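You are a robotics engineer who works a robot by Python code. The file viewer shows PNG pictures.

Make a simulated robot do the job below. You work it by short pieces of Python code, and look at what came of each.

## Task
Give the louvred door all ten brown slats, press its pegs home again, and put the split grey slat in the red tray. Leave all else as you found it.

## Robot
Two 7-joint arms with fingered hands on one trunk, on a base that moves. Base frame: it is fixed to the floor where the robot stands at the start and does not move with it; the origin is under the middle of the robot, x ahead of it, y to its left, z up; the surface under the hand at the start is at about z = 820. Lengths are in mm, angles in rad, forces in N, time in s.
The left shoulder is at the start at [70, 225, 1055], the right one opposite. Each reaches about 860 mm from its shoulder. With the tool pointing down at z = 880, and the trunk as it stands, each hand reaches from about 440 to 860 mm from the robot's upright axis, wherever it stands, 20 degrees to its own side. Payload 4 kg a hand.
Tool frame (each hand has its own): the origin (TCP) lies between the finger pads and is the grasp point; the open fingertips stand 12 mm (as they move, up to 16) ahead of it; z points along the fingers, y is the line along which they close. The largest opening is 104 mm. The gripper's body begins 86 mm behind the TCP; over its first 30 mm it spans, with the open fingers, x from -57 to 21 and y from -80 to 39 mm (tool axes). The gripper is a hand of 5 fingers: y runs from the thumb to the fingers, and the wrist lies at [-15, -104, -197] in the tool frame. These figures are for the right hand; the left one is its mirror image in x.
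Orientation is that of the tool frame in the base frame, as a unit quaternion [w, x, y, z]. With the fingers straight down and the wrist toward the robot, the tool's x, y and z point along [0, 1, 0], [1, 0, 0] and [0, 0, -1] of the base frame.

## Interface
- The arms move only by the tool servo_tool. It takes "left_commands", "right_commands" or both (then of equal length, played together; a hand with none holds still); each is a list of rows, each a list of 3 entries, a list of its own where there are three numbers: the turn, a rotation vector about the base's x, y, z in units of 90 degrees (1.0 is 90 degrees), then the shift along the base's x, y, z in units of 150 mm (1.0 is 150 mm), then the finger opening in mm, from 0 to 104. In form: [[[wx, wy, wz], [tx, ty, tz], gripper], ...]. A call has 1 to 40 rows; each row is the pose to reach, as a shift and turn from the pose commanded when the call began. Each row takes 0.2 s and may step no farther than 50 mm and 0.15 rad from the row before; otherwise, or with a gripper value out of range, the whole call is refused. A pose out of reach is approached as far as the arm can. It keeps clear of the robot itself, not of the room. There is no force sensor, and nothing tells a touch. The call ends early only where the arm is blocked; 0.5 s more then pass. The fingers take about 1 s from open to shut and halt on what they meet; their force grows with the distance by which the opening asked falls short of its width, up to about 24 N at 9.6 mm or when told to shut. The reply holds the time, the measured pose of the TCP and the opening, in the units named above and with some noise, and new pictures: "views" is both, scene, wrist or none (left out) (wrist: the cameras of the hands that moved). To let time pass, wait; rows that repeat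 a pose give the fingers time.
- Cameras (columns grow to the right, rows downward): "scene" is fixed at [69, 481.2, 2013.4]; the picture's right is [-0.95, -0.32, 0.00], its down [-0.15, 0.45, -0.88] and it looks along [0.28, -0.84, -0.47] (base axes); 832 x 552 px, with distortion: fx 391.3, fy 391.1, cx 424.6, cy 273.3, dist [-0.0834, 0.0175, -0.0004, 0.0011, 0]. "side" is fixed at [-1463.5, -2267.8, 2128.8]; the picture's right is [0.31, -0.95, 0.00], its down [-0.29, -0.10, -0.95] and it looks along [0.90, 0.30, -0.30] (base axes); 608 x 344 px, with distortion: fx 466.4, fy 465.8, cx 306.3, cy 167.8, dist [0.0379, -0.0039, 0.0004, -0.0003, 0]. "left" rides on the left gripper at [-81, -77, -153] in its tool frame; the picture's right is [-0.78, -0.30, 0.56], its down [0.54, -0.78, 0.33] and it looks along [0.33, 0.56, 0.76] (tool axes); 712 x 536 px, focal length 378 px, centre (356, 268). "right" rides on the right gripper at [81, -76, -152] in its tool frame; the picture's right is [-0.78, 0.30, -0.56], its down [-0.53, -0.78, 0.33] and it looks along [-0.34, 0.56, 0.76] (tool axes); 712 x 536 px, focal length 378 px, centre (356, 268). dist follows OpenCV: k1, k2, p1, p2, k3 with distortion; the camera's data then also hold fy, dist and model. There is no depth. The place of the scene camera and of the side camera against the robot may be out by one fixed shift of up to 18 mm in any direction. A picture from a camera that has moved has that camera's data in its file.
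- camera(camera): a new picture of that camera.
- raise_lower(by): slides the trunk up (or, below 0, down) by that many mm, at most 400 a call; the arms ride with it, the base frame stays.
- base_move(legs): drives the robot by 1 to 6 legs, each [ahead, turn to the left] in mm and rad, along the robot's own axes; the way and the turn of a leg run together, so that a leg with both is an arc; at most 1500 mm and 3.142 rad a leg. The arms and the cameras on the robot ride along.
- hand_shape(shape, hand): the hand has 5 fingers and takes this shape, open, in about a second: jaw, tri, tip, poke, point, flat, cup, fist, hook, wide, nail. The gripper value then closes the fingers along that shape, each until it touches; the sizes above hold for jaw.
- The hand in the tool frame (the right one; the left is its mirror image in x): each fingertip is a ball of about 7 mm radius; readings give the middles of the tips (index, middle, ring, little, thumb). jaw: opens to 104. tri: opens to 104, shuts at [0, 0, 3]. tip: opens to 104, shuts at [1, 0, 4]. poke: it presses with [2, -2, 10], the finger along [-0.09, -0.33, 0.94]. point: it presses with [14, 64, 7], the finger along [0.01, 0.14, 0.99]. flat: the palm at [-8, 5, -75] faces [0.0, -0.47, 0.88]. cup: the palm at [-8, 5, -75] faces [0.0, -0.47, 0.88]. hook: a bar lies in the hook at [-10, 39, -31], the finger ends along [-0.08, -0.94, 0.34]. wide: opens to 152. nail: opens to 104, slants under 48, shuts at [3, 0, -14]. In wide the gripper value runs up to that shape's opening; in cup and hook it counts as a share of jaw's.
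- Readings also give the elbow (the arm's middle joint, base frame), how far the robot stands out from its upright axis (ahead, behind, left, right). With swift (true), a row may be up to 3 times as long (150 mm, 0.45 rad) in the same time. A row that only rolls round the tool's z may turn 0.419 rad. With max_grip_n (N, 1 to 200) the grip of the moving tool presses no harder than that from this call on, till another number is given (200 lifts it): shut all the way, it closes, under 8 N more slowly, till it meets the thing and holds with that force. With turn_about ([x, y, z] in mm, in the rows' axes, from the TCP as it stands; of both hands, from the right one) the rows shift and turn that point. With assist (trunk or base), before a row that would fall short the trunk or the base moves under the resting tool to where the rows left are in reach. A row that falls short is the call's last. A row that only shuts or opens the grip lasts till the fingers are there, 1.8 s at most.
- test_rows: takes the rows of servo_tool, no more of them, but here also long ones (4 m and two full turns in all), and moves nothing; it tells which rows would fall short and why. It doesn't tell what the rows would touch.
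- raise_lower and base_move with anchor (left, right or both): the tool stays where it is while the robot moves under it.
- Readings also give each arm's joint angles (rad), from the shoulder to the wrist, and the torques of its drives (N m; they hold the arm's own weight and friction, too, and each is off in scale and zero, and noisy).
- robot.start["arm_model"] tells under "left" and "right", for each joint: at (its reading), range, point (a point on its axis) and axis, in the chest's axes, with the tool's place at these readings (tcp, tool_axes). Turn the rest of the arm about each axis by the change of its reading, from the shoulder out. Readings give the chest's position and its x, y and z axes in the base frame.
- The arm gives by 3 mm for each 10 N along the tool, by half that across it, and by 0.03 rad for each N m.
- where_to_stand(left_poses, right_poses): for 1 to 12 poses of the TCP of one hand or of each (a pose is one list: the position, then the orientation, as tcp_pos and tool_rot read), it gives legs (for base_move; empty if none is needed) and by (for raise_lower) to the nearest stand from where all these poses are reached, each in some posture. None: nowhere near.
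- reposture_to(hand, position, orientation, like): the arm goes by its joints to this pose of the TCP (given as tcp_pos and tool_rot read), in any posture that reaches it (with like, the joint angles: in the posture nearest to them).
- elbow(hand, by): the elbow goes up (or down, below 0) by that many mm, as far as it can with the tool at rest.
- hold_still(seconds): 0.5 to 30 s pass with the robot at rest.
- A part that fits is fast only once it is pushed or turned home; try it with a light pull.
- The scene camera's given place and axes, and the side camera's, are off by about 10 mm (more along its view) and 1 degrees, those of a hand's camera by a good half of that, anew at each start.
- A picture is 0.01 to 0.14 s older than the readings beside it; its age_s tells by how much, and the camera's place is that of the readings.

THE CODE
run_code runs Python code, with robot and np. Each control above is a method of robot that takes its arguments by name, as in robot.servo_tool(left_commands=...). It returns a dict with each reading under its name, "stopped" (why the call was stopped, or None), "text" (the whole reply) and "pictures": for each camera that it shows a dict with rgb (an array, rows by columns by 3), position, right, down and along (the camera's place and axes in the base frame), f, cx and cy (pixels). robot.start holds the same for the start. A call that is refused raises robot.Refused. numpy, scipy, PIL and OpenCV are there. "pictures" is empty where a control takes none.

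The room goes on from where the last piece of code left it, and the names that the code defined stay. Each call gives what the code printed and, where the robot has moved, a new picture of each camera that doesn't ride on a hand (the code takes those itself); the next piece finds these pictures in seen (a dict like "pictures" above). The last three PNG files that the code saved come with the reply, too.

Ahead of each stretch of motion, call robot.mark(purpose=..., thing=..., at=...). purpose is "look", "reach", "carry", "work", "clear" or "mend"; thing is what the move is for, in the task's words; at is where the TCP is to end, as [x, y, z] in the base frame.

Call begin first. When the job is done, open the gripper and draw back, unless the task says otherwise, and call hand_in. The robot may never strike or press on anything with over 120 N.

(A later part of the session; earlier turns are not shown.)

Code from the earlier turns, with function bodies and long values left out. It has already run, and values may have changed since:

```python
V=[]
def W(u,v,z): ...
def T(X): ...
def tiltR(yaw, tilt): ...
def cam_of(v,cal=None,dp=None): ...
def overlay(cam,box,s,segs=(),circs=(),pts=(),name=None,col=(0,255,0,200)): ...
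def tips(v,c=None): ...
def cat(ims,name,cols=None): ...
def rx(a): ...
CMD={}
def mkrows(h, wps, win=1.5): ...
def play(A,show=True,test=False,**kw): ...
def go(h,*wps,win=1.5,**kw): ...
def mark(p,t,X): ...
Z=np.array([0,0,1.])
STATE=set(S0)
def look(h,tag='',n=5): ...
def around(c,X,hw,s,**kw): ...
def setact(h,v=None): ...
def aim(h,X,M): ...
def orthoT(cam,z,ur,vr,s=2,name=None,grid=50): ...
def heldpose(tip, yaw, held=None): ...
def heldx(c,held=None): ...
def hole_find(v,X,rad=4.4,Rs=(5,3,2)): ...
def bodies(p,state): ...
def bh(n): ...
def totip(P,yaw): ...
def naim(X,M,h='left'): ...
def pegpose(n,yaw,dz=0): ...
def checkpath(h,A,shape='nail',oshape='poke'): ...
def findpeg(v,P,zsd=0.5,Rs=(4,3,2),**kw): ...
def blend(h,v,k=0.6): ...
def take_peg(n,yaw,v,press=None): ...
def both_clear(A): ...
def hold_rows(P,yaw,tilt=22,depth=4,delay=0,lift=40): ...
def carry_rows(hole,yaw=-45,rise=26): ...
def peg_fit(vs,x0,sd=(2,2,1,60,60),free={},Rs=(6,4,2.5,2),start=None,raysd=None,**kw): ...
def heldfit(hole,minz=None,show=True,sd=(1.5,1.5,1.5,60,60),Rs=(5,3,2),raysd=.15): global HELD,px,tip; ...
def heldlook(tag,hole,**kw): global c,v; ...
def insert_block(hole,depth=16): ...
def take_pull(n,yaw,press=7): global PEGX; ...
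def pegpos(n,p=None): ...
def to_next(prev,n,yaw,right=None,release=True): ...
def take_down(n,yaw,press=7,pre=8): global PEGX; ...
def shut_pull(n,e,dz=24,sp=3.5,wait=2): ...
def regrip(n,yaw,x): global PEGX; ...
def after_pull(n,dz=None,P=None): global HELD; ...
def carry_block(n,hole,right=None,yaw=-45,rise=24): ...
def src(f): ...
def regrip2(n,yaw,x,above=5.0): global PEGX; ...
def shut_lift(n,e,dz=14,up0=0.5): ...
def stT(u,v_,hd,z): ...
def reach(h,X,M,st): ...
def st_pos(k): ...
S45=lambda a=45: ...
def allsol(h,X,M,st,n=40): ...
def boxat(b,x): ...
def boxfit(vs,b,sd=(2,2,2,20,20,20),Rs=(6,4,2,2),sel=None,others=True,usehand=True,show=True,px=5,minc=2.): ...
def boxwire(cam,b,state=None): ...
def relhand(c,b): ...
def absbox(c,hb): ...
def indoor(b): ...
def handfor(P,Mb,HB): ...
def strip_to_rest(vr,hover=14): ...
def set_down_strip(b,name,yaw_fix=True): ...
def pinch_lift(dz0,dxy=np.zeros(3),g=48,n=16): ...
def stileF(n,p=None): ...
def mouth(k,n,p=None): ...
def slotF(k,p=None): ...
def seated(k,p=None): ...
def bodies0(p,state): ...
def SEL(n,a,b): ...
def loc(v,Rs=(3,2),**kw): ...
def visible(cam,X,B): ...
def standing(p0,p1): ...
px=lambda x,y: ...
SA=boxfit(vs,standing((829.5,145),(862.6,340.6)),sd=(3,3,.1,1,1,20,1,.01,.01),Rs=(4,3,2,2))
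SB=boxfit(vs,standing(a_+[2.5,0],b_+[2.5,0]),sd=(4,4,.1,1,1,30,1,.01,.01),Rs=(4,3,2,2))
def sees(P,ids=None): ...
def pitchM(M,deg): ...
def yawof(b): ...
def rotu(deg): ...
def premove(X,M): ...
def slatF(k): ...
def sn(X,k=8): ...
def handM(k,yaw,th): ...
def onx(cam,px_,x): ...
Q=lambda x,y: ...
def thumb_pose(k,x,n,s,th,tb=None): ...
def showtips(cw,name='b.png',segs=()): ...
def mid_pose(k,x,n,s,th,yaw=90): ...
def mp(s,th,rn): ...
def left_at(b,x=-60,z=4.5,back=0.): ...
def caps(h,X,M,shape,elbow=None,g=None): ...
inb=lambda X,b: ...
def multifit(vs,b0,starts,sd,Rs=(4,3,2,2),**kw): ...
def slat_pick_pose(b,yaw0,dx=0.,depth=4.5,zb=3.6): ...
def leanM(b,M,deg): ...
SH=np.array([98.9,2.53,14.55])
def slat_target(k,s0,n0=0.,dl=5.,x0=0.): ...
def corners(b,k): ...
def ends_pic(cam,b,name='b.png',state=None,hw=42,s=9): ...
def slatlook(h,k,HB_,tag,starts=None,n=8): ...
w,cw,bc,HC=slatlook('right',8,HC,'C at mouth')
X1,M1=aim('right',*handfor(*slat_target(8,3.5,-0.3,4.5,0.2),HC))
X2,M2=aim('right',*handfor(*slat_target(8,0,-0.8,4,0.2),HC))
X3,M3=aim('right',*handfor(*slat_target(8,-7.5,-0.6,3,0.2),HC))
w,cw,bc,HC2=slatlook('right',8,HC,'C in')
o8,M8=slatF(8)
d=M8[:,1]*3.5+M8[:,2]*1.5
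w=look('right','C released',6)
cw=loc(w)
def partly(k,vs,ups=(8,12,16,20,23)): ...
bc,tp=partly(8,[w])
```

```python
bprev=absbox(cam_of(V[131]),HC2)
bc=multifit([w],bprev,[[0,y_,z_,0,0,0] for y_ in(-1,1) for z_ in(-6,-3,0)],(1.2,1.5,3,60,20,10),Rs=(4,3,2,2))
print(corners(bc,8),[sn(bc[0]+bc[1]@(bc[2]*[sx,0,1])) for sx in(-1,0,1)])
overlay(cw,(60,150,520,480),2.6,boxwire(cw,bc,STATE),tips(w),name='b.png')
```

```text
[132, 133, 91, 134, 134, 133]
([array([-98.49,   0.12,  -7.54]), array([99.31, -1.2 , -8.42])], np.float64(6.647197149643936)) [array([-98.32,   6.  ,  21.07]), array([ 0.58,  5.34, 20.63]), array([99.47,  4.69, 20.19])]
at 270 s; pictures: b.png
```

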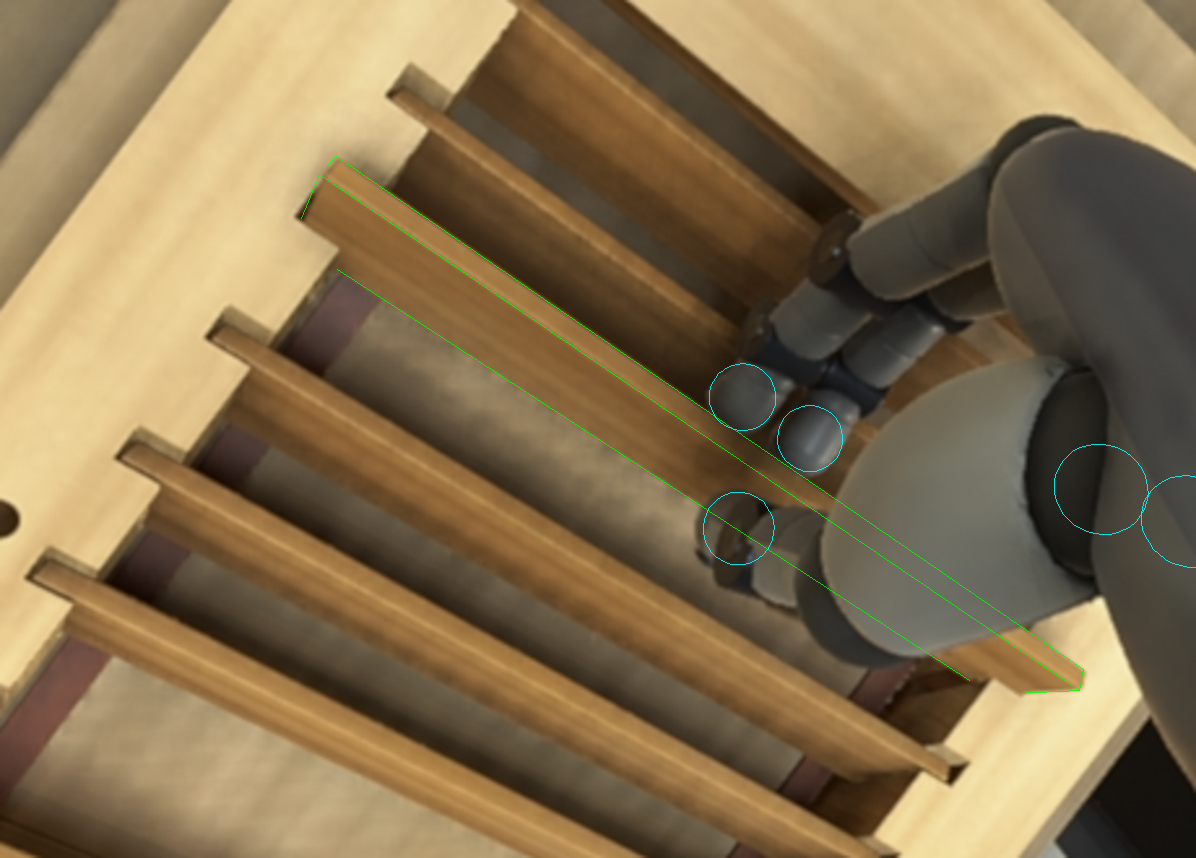

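```python
X0=CMD['right'][0]
go('right',(X0+M8[:,2]*5-M8[:,1]*2.5,None,13,4),(X0+M8[:,2]*17-M8[:,1]*1,None,13,8),win=1)
w=look('right','C free',6);cw=loc(w)
overlay(cw,(60,150,520,480),2.6,boxwire(cw,seated(8),STATE),name='b.png')
```

```text
t 271.3 right n=4 at [ 586.74 -104.31  890.9 ] err [-0.9   0.02  3.36] rot [-4.03 -2.19 -0.46] gap 13.3 q [ 1.53  0.24 -1.81  1.73  1.46 -1.31  2.76]

133 right C free (931, 0.18) [ 0.04 -0.03 -0.83  0.17 -0.9   1.4 ]
at 271 s; pictures: scene, side, b.png
```

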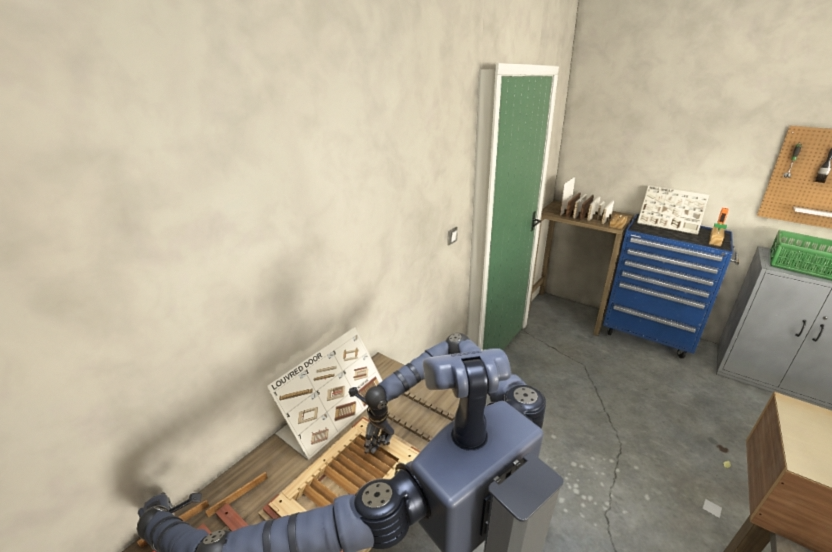

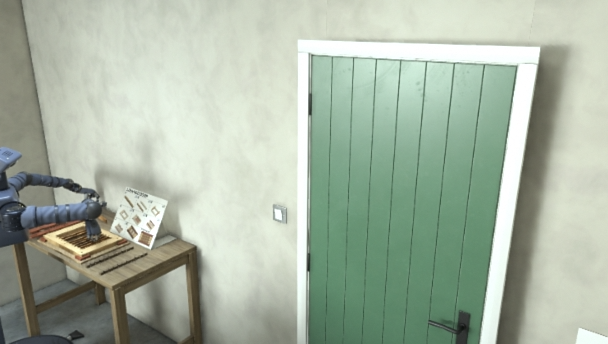

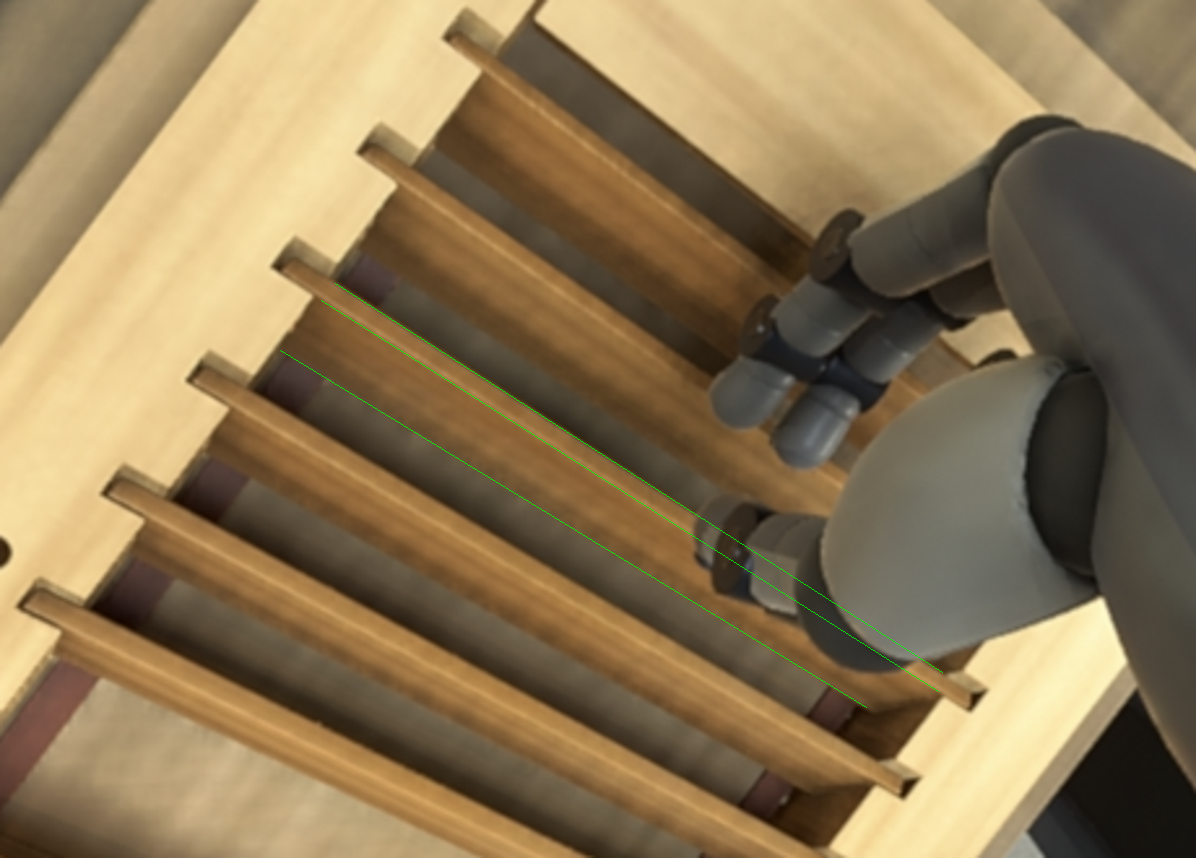

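```python
STATE.add(8)
v=V[129];c=cam_of(v);print(v['tag'])
SB=multifit([v],(SB[0],SB[1],SH),[[0,y_,0,0,0,0] for y_ in(-4,-2.5,-1)],(2,2,.1,1,1,15));print(T(SB[0]),T(SB[1][:,0]),[inb(t[0],SB) for t in tips(v)])
SA=multifit([v],(SA[0],SA[1],SH),[[2,y_,0,0,0,0] for y_ in(-4,-2.5,-1)],(2,2,.1,1,1,15));print(T(SA[0]),T(SA[1][:,0]))
overlay(c,(100,100,712,536),1.5,boxwire(c,SB)+boxwire(c,SA),name='a.png')
def pick_pose(b,lean,depth=5.3):
    X,M=slat_pick_pose(b,0,depth=depth);P=X+M[:,2]*3.6;M=leanM(b,M,-lean);return P-M@np.array([0,-0.7,3.6]),M
blend('left',v,0.7);XB,MB=aim('left',*pick_pose(SB,11));mark('reach','brown slat',XB)
XR0=CMD['right'][0]
A={'left':mkrows('left',[(XB-MB[:,2]*12,MB,22,9),(XB,None,18,5)],1),'right':mkrows('right',[(XR0+Z*40+M8[:,2]*15,None,13,20),(W(653,-367,950),tiltR(-10,22),13),(W(653,-367,950),tiltR(80,22),13)],2)}
# spread the turn over the whole way
A['right']=mkrows('right',[(XR0+Z*40+M8[:,2]*15,None,13,20),(W(620,-250,965),tiltR(-5,28),13),(W(653,-367,950),tiltR(80,22),13)],2)
r=play(A,test=True)
if 'every row' in r['text']:
    play(A);v=look('left','at B',6);c=cam_of(v)
    b=boxfit([v],SB,sd=(1,2,.3,1,1,15),Rs=(4,2,2));print(T(b[0]),[inb(t[0],b) for t in tips(v)])
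    overlay(c,(200,150,712,480),2.5,boxwire(c,b),tips(v),name='b.png')
```

```text
over B
[125, 125, 125]
[915.25 415.72 834.87] [ 0.21  0.98 -0.  ] [array([-5.44, -9.62, 41.15]), array([ 10.06, -11.55,  41.51]), array([28.16, 25.89, 94.68]), array([ 38.76,  28.47, 101.61]), array([ 2.88, 28.68, 35.31])]
[72, 72, 72]
[846.53 243.11 834.87] [0.17 0.99 0.  ]
27 rows: every row is in reach
left fingertips at the last pose, as now bent (base frame): [[1008.0, 115.0, 848.0], [1017.0, 128.0, 848.0], [993.0, 161.0, 901.0], [996.0, 172.0, 908.0], [979.0, 140.0, 842.0]]
right fingertips at the last pose, as now bent (base frame): [[515.0, -524.0, 954.0], [530.0, -532.0, 953.0], [529.0, -577.0, 1000.0], [538.0, -586.0, 1005.0], [510.0, -551.0, 944.0]]
t 277.3 left n=27 at [915.61 416.6  848.9 ] err [0.11 1.48 1.38] rot [-0.    0.68  3.27] gap 19.1 q [ 1.22  1.13 -1.72  0.74  2.48 -0.42 -0.85]
t 277.3 right n=27 at [ 651.08 -365.72  952.1 ] err [-1.92  1.28  2.1 ] rot [-0.61 -2.35 -2.37] gap 13.4 q [ 1.29  0.68 -1.38  0.99  2.42 -1.4  -1.52]
boxfit [ 0.73  0.57 -0.16 -0.28 -0.15 -0.29] sd [0.15 0.19 0.26 0.98 0.99 1.71] [143] med 0.28 in 0.91
[914.85 416.55 834.71] [array([ -6.91, -16.85,  13.23]), array([  7.98, -16.33,  13.03]), array([25.31, 16.8 , 67.06]), array([36.91, 19.27, 72.8 ]), array([ 0.18, 15.68,  7.5 ])]
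at 277 s; pictures: scene, side, a.png, b.png
```

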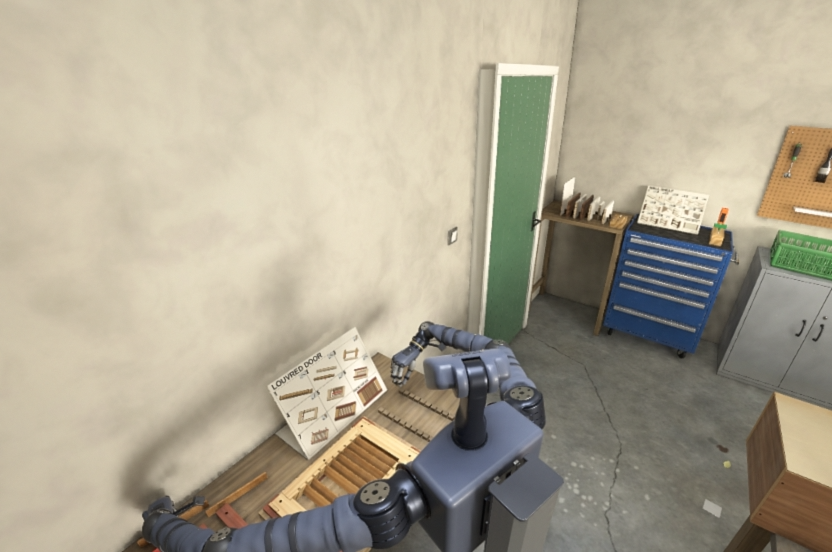

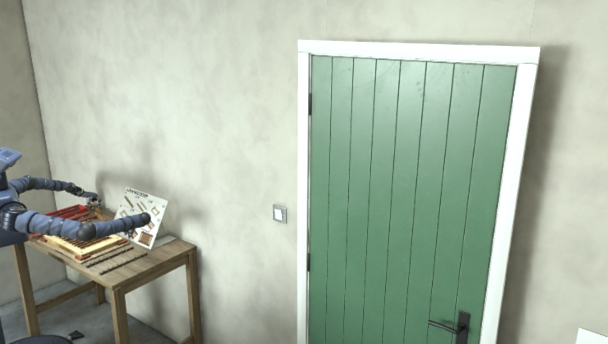

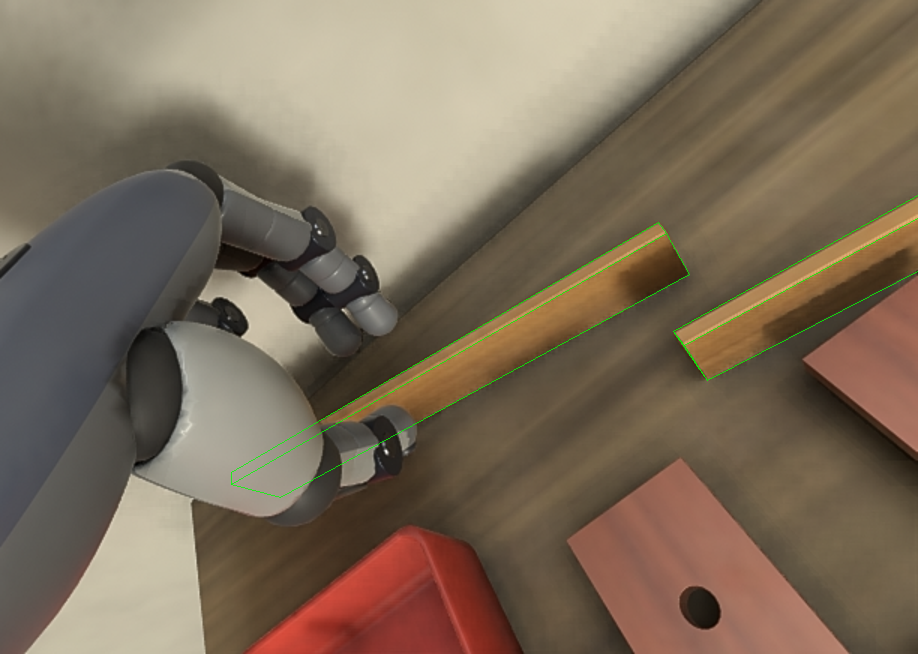

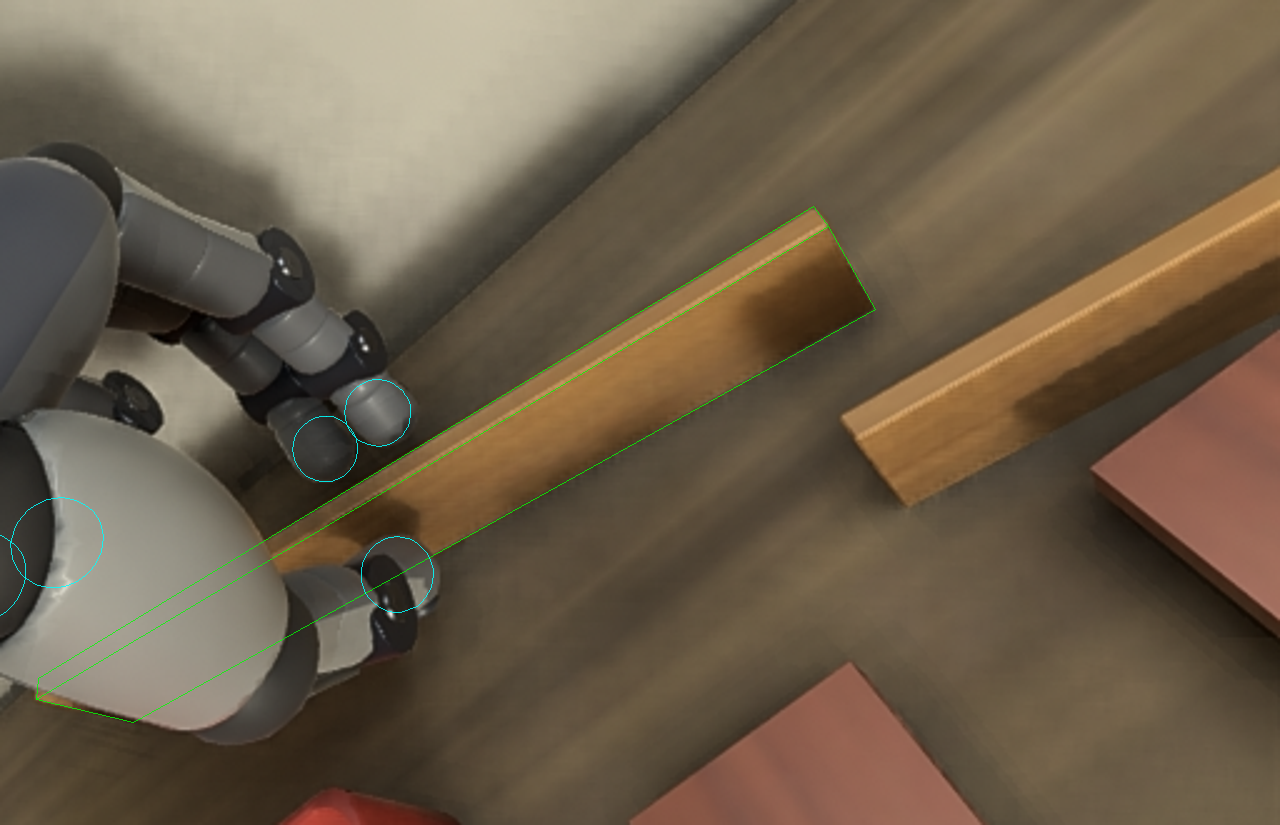

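```python
def pinch_slat(b,d,lean):
    mark('carry','brown slat',st_pos(4))
    play({'left':np.array([np.r_[0,0,0,d,12]])},show=False);r=play({'left':np.zeros((1,7))},max_grip_n=10);print(r['left_fingertips'])
    v_=look('left','slat held',6);cam=cam_of(v_)
    b=multifit([v_],b,[[0,y_,0,np.radians(a)*1000,0,z_] for a,y_ in((-lean,-lean/9),(-lean/2,-lean/18),(0,0)) for z_ in(-35,-12,12,35)],(1,2,1,80,20,30),Rs=(5,3,2,2))
    overlay(cam,(200,150,712,480),2.2,boxwire(cam,b),name='a.png')
    H_=relhand(cam,b);print(H_);return H_
HS=pinch_slat(b,-Z*1.3,11)
def carry_slat_rows(k,HS):
    X,M=naim(*handfor(*slat_target(k,18,2.0),HS));S_=slatF(k)[1][:,2];X0=CMD['left'][0]
    return mkrows('left',[(X0+Z*30+W(-4,0,0),None,0,10),(X0*0.88+X*0.12+Z*75,None,0,25),(X+Z*32+S_*8,M,0,34),(X+Z*8+S_*3,None,0,16),(X,None,0,6)],2)
A={'left':carry_slat_rows(4,HS)};r=play(A,test=True)
```

```text
t 279.1 left n=1 at [913.89 416.39 848.4 ] err [-1.61  1.27  2.18] rot [1.2  2.28 5.08] gap 1.2 q [ 1.22  1.13 -1.72  0.74  2.48 -0.42 -0.85]
[[-9.2, 6.3, 4.7], [9.6, 7.0, 4.2], [24.8, -7.0, -57.5], [35.9, -7.5, -63.2], [-0.6, -9.4, 2.8]]
[130, 130, 130, 38, 129, 130, 130, 36, 129, 130, 98, 95]
(array([ 0.63, -1.88, 13.21]), array([[ 1.  ,  0.01, -0.  ],
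       [ 0.01, -1.  ,  0.09],
       [-0.  , -0.09, -1.  ]]), array([98.9 ,  2.53, 14.55]))
26 rows: every row is in reach
left fingertips at the last pose, as now bent (base frame): [[554.0, -161.0, 886.0], [571.0, -167.0, 886.0], [579.0, -193.0, 944.0], [589.0, -199.0, 950.0], [566.0, -152.0, 895.0]]
at 279 s; pictures: scene, side, a.png
```

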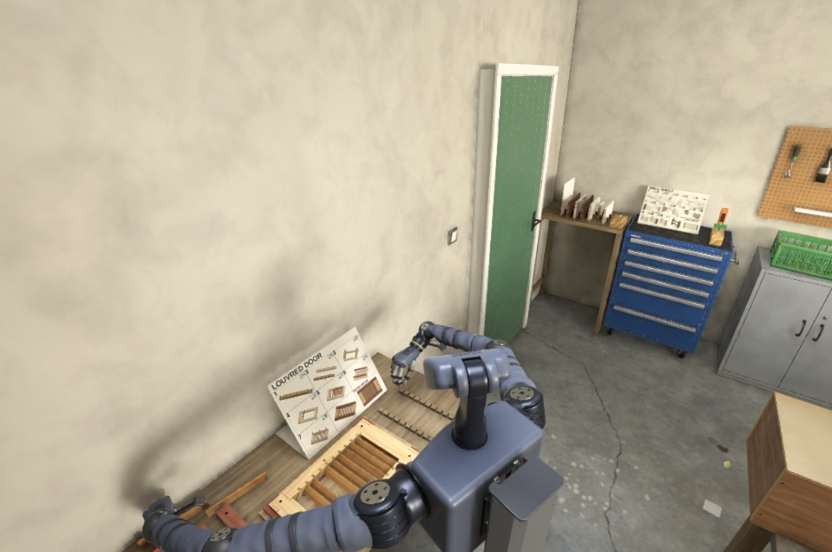

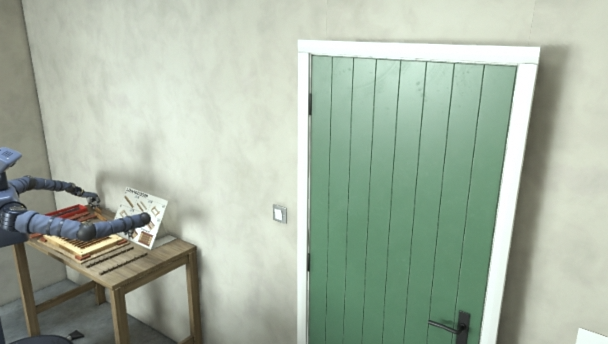

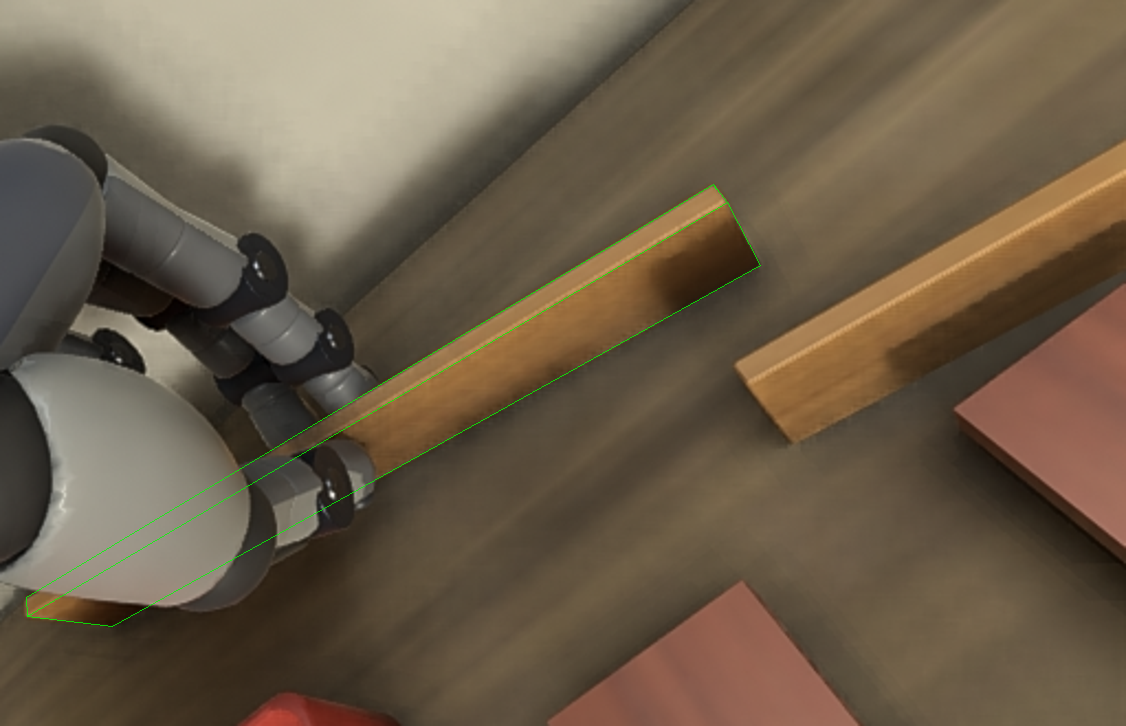

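```python
def carry_slat_rows(k,HS):
    X,M=naim(*handfor(*slat_target(k,18,2.0),HS));S_=slatF(k)[1][:,2];X0=CMD['left'][0]
    return mkrows('left',[(X0+Z*40+W(-3,0,0),None,0,13),(X0*0.88+X*0.12+Z*75,None,0,25),(X+Z*32+S_*8,M,0,36),(X+Z*8+S_*3,None,0,16),(X,None,0,6)],2)
def to_mouth(h,k,HS):
    vv,cam,b,HS=slatlook(h,k,HS,'over %d'%k,[[0,0,0,rx_,0,z_] for rx_ in(-50,0,50) for z_ in(-15,15)])
    blend(h,vv,0.8)
    X1,M1=aim(h,*handfor(*slat_target(k,12,1.4),HS));X2,_=aim(h,*handfor(*slat_target(k,7.0,1.2),HS))
    if np.linalg.norm(X1-CMD[h][0])>14: print('far off');ends_pic(cam,b);return vv,cam,b,HS
    go(h,(X1,M1,0,4),(X2,None,0,4),win=1)
    vv,cam,b,HS=slatlook(h,k,HS,'at mouth %d'%k);ends_pic(cam,b,hw=38,s=8);return vv,cam,b,HS
play({'left':carry_slat_rows(4,HS)})
v,c,b,HS=to_mouth('left',4,HS)
```

```text
t 284.6 left n=25 at [587.39   9.14 893.6 ] err [ 0.71 -0.22  1.72] rot [-3.57 -3.7   3.31] gap 1.9 q [ 1.77  0.66 -2.09  1.99  1.55 -1.08  0.03]

136 left over 4 (1145, 0.26) [-0.99 -0.46  0.13 -0.25  0.31  0.08]
[129, 131, 129, 130, 129, 44]
lower edge ends [array([-99.19,   4.44,  16.82]), array([98.55,  0.13, 18.86])] mid x -0.32 steeper by 5.3
t 285.7 left n=4 at [584.63  16.13 886.  ] err [-2.46 -0.09  2.53] rot [-1.9  -3.3  -5.48] gap 1.9 q [ 1.75  0.67 -2.11  2.    1.51 -1.07  0.05]

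137 left at mouth 4 (1141, 0.26) [ 0.43 -0.55 -0.51 -0.14  0.54  0.66]
[128, 128, 128]
lower edge ends [array([-99.64,   1.39,   6.4 ]), array([98.16,  0.47,  7.12])] mid x -0.74 steeper by 4.9
at 286 s; pictures: scene, side, b.png
```

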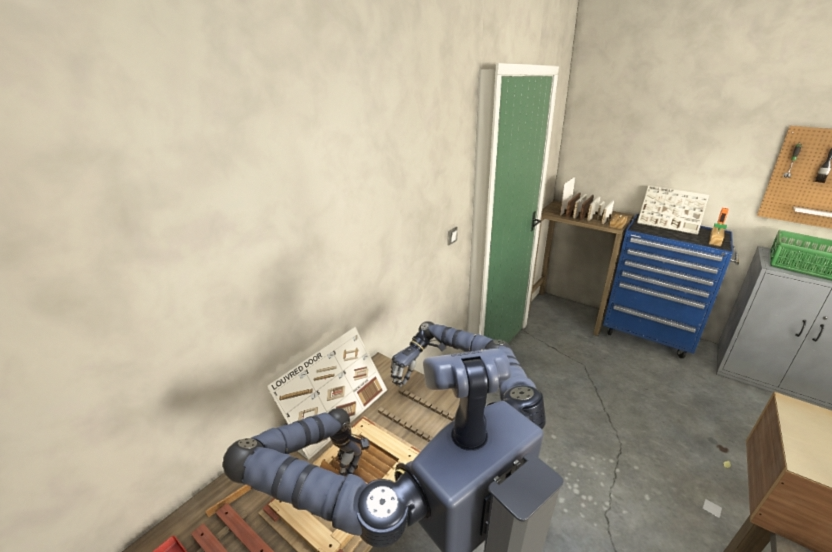

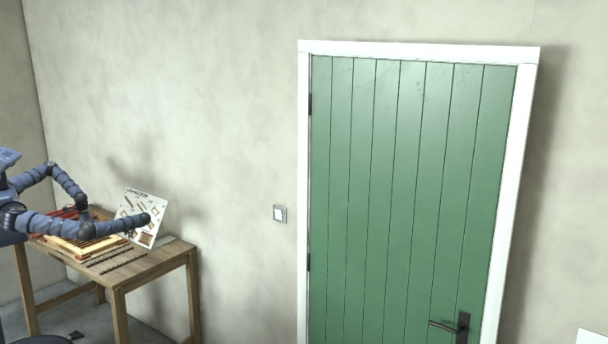

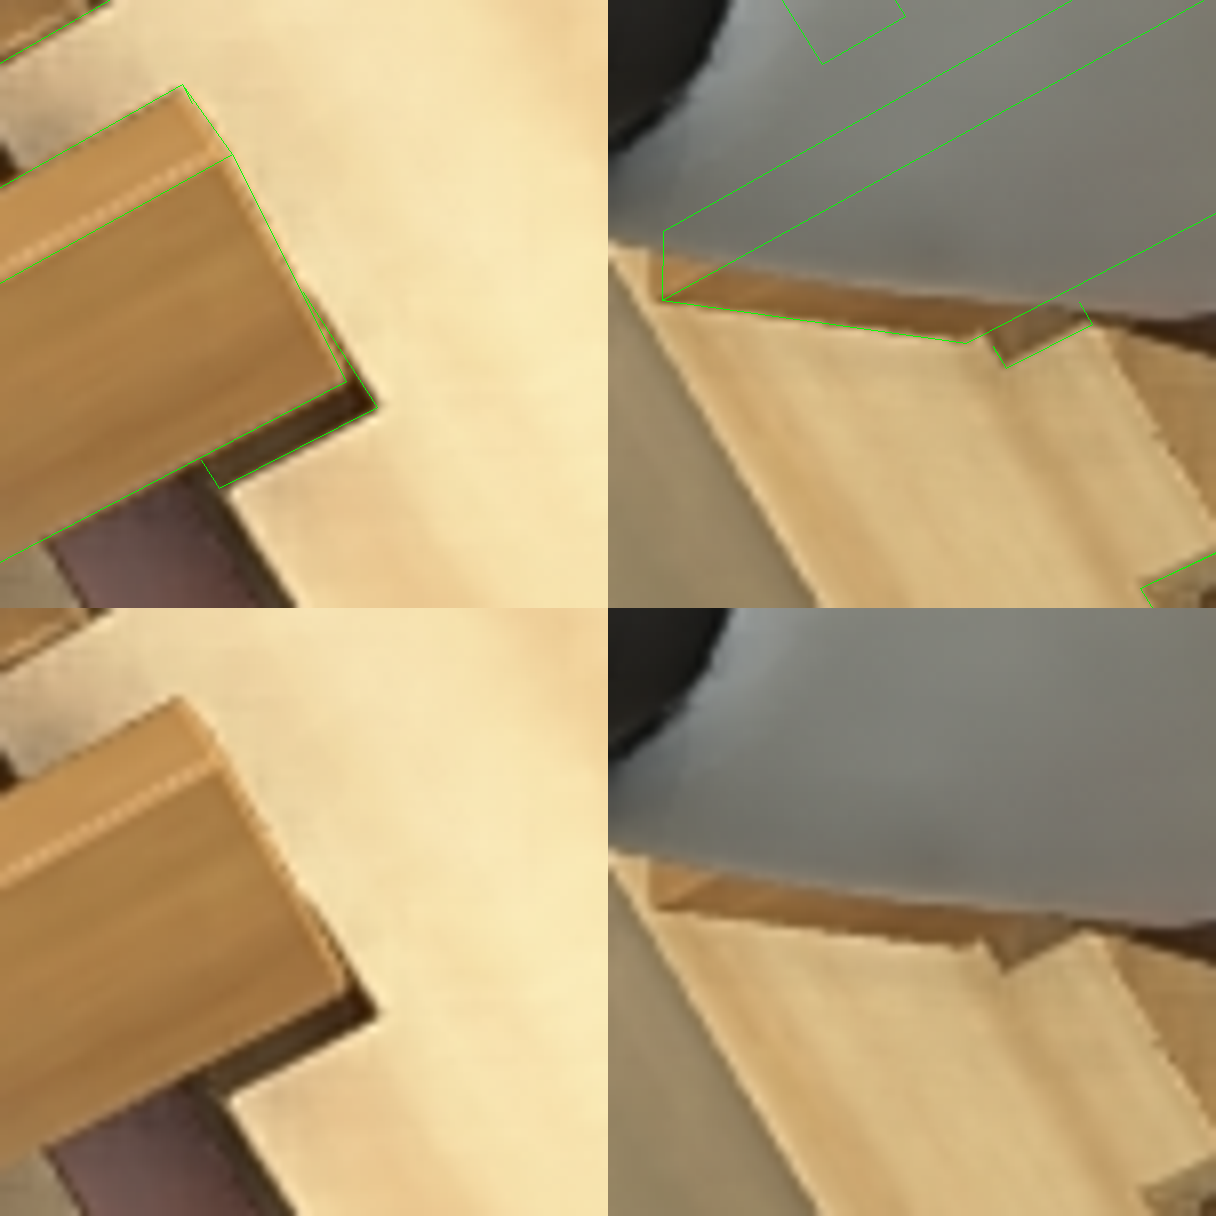

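```python
def slide_in(h,k,vv,HS,x0=0.):
    setact(h,vv);mark('work','brown slat',handfor(*slat_target(k,-7,-0.5,3.5,x0),HS)[0])
    wp=[aim(h,*handfor(*slat_target(k,s_,n_,dl,x0),HS))+(0,sp) for s_,n_,dl,sp in[(3.5,-0.3,4.5,2.5),(0,-0.8,3.7,2.5),(-7.5,-0.7,2.5,3)]]
    go(h,*wp,win=1)
    vv,cam,b,H2=slatlook(h,k,HS,'in %d'%k);ends_pic(cam,b,hw=38,s=8);return vv,cam,b,H2
v,c,b,H2=slide_in('left',4,v,HS,-0.2)
```

```text
t 287.3 left n=7 at [586.46  24.85 874.  ] err [-1.23  0.9   2.59] rot [-2.54  3.05 -0.96] gap 0.7 q [ 1.73  0.66 -2.13  1.98  1.5  -1.09  0.06]

138 left in 4 (1157, 0.27) [-0.3  -0.64  0.04 -0.28  0.16 -0.09]
[110, 115, 121]
lower edge ends [array([-97.75,  -0.49, -13.06]), array([99.65,  2.4 , -0.77])] mid x 0.95 steeper by 2.7
at 287 s; pictures: scene, side, b.png
```

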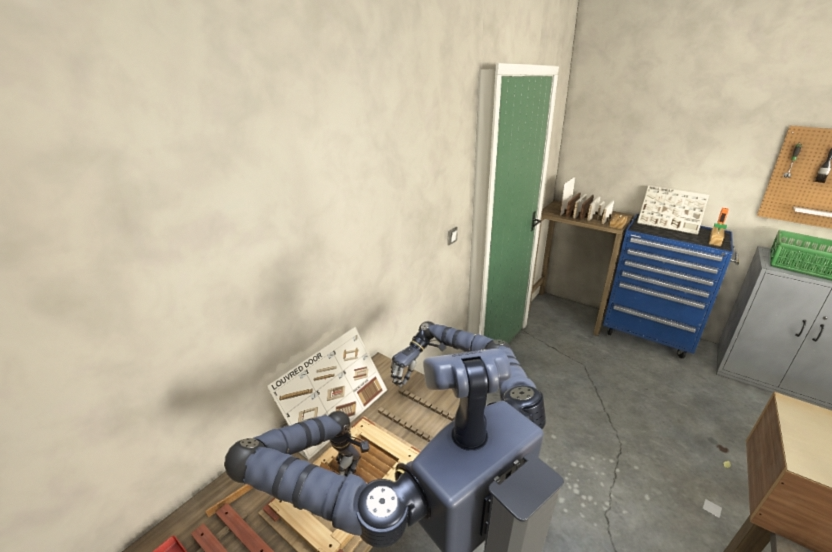

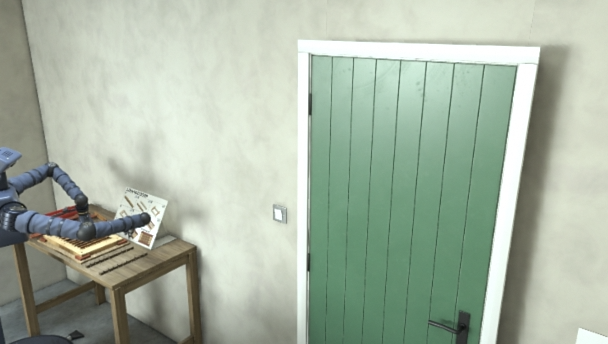

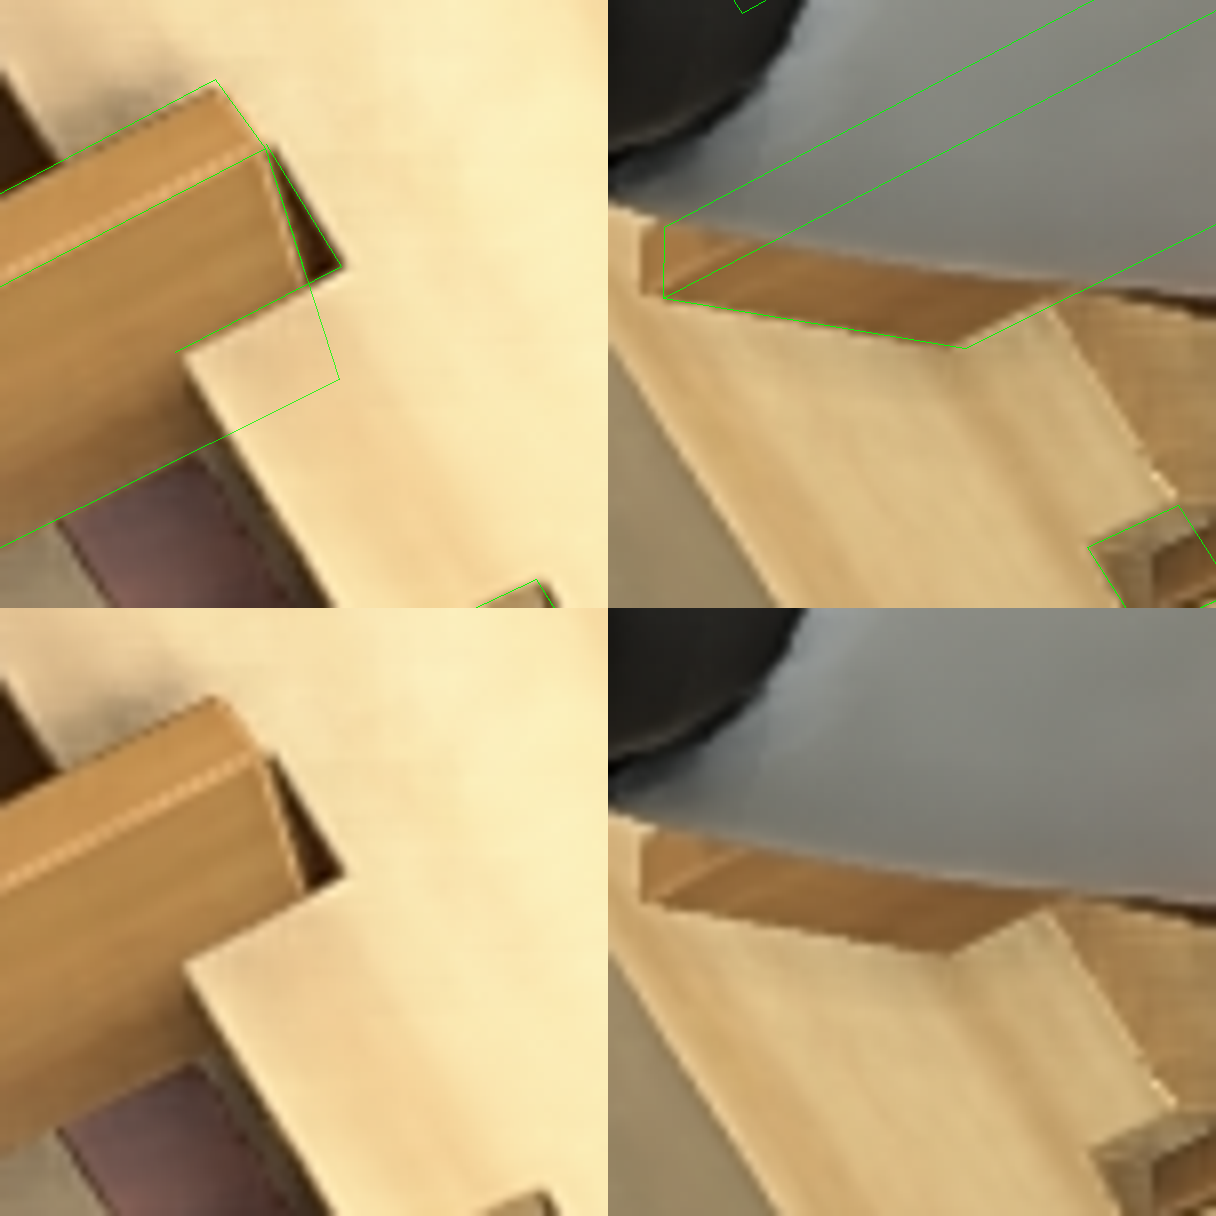

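```python
w=look('right','see slat 4',10);cw=loc(w)
b2=boxfit([v,w],b,sd=(1,1.5,2,60,25,25,.6,.05,.2),Rs=(3,2,2));print(corners(b2,4),b2[2])
P=b2[0]+b2[1]@(b2[2]*[1,0,0])
cat([around(cw,P,24,16,segs=boxwire(cw,b2,STATE)),around(cw,P,24,16),around(c,P,40,9.6,segs=boxwire(c,b2,STATE)),around(c,P,40,9.6)],'b.png',2)
```

```text
139 right see slat 4 (807, 0.23) [ 0.12 -0.67 -0.22  0.02 -1.03 -0.2 ]
boxfit [ 0.26  0.28  0.94 -0.52 -1.6  -3.11  0.14 -0.04 -0.07] sd [0.3  0.13 0.27 6.9  3.75 1.9  0.29 0.04 0.17] [135, 70] med 0.16 in 0.91
([array([-97.67,   0.17, -12.22]), array([99.99,  2.47,  0.43])], np.float64(2.7272250720084954)) [99.04  2.49 14.48]
at 287 s; pictures: b.png
```

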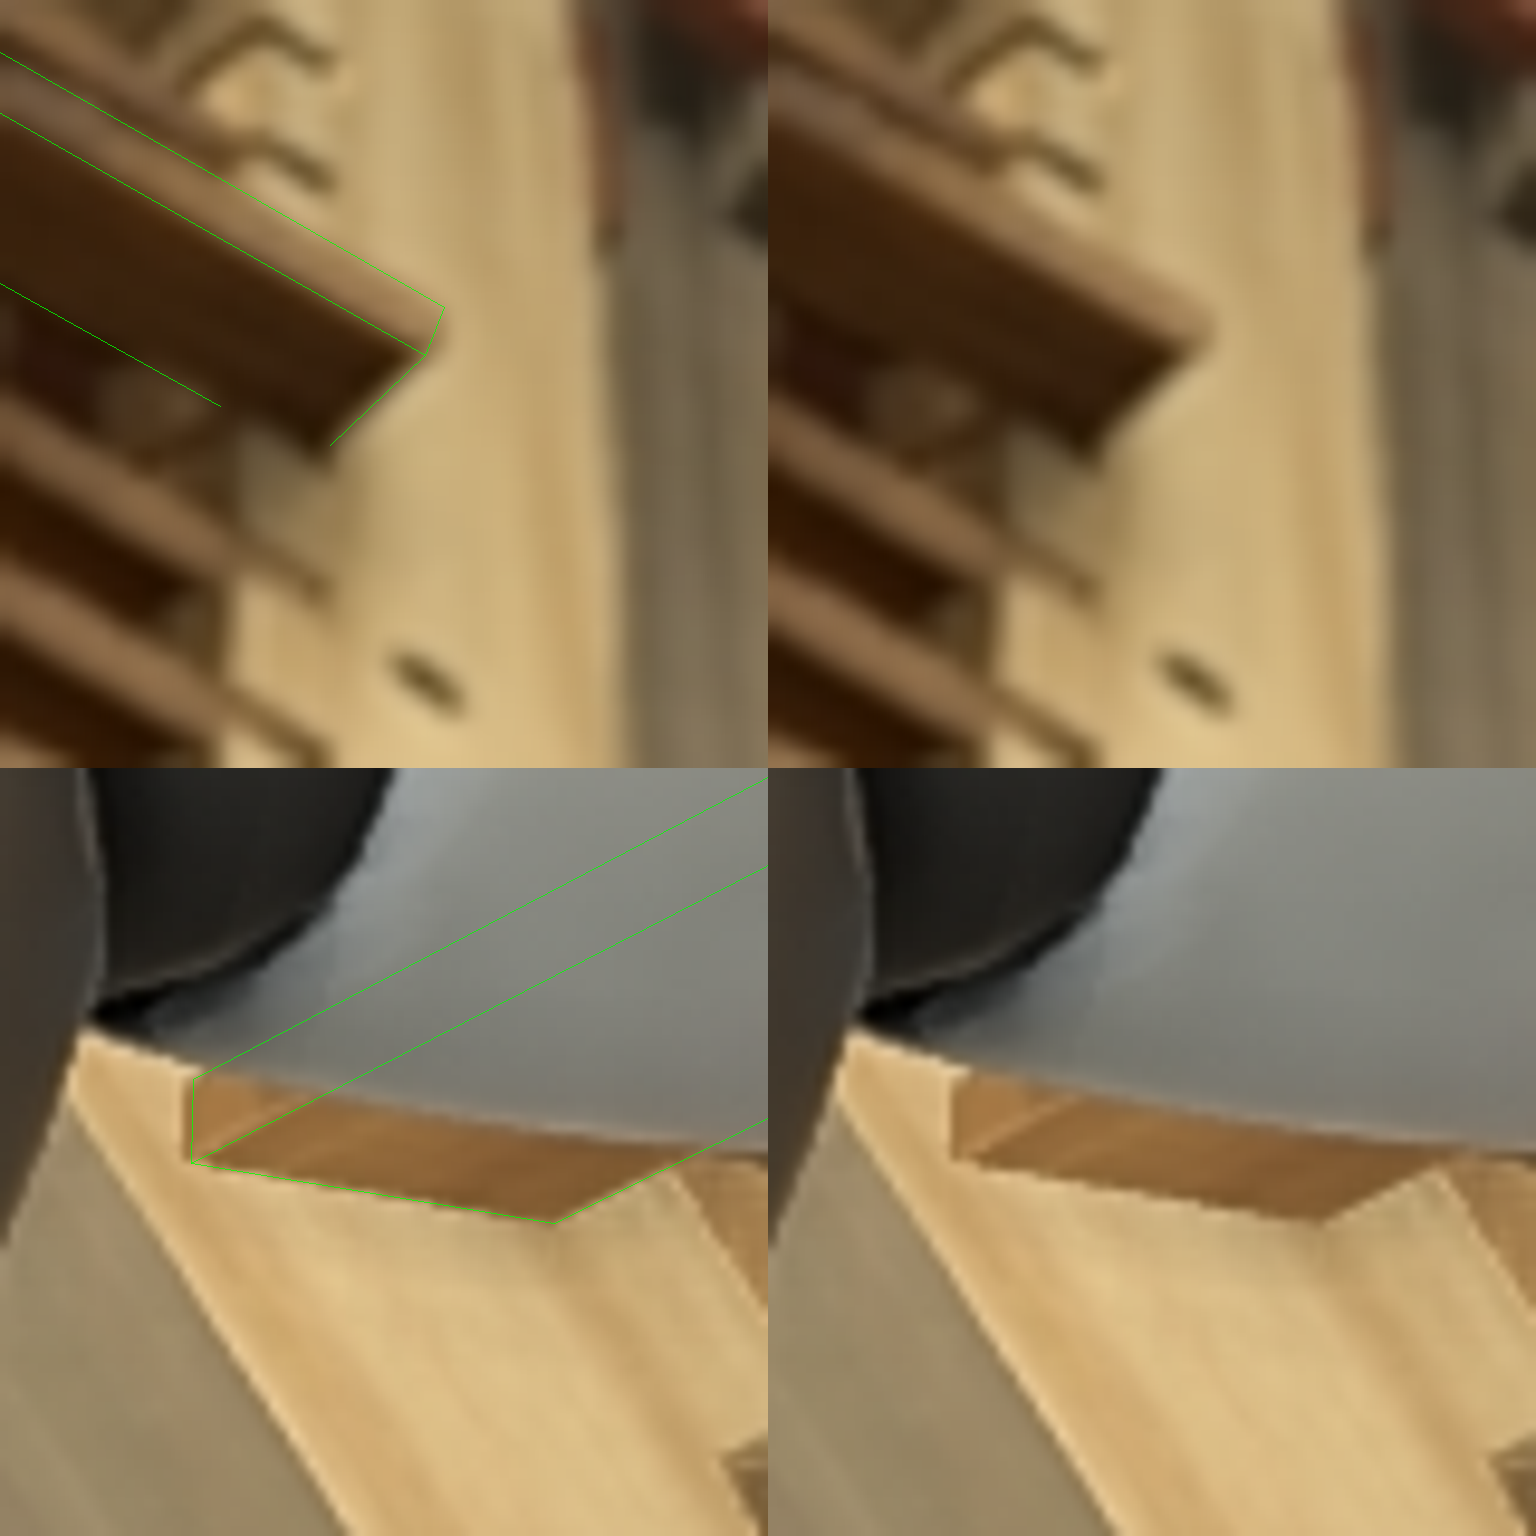

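```python
def slat_ends(k,pn,pf,dl):
    o,M=slatF(k);a,b_=o+M@np.array(pn,float),o+M@np.array(pf,float);x=(b_-a)/np.linalg.norm(b_-a)
    z=(M@rx(-np.radians(dl)))[:,2];z=z-x*(z@x);z/=np.linalg.norm(z);R=np.stack([x,np.cross(z,x),z],1)
    return (a+b_)/2+R@np.array([0,SH[1],SH[2]]),R
H2=relhand(c,b2);setact('left',v);mark('mend','brown slat',CMD['left'][0])
wp=[aim('left',*handfor(*slat_ends(4,pn,pf,2.7),H2))+(0,sp) for pn,pf,sp in[((-98.5,-0.2,-10.5),(99.2,1.0,3.5),1.5),((-99,-0.9,-9.5),(98.7,-1.8,3.5),1.5)]]
go('left',*wp,win=0.6)
v,c,b,H2=slatlook('left',4,H2,'mend 4');w=look('right','see slat 4',8);cw=loc(w)
b2=boxfit([v,w],b,sd=(1,1.5,2,60,25,25),Rs=(3,2,2));print(corners(b2,4));ends_pic(c,b2,hw=38,s=8)
```

```text
t 288.4 left n=4 at [585.19  20.8  872.9 ] err [-1.2   0.8   1.17] rot [-4.37 -8.37  2.76] gap 0.7 q [ 1.73  0.64 -2.12  1.97  1.5  -1.09  0.06]

140 left mend 4 (1157, 0.26) [-0.42  0.27  0.23  0.79  0.6   0.19]
[127, 127, 127]
lower edge ends [array([-99.36,  -0.85,  -8.37]), array([98.57, -0.31, -0.79])] mid x -0.40 steeper by -0.6

141 right see slat 4 (803, 0.23) [ 0.1  -0.68 -0.24  0.09 -1.04 -0.22]
boxfit [ 0.08  0.44  0.7  -3.26  9.06 -5.25] sd [0.22 0.13 0.23 4.93 3.63 1.96] [130, 64] med 0.14 in 0.88
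([array([-99.49,   0.05,  -6.76]), array([98.5 , -0.43, -0.98])], np.float64(-0.4337853179775249))
at 288 s; pictures: scene, side, b.png
```

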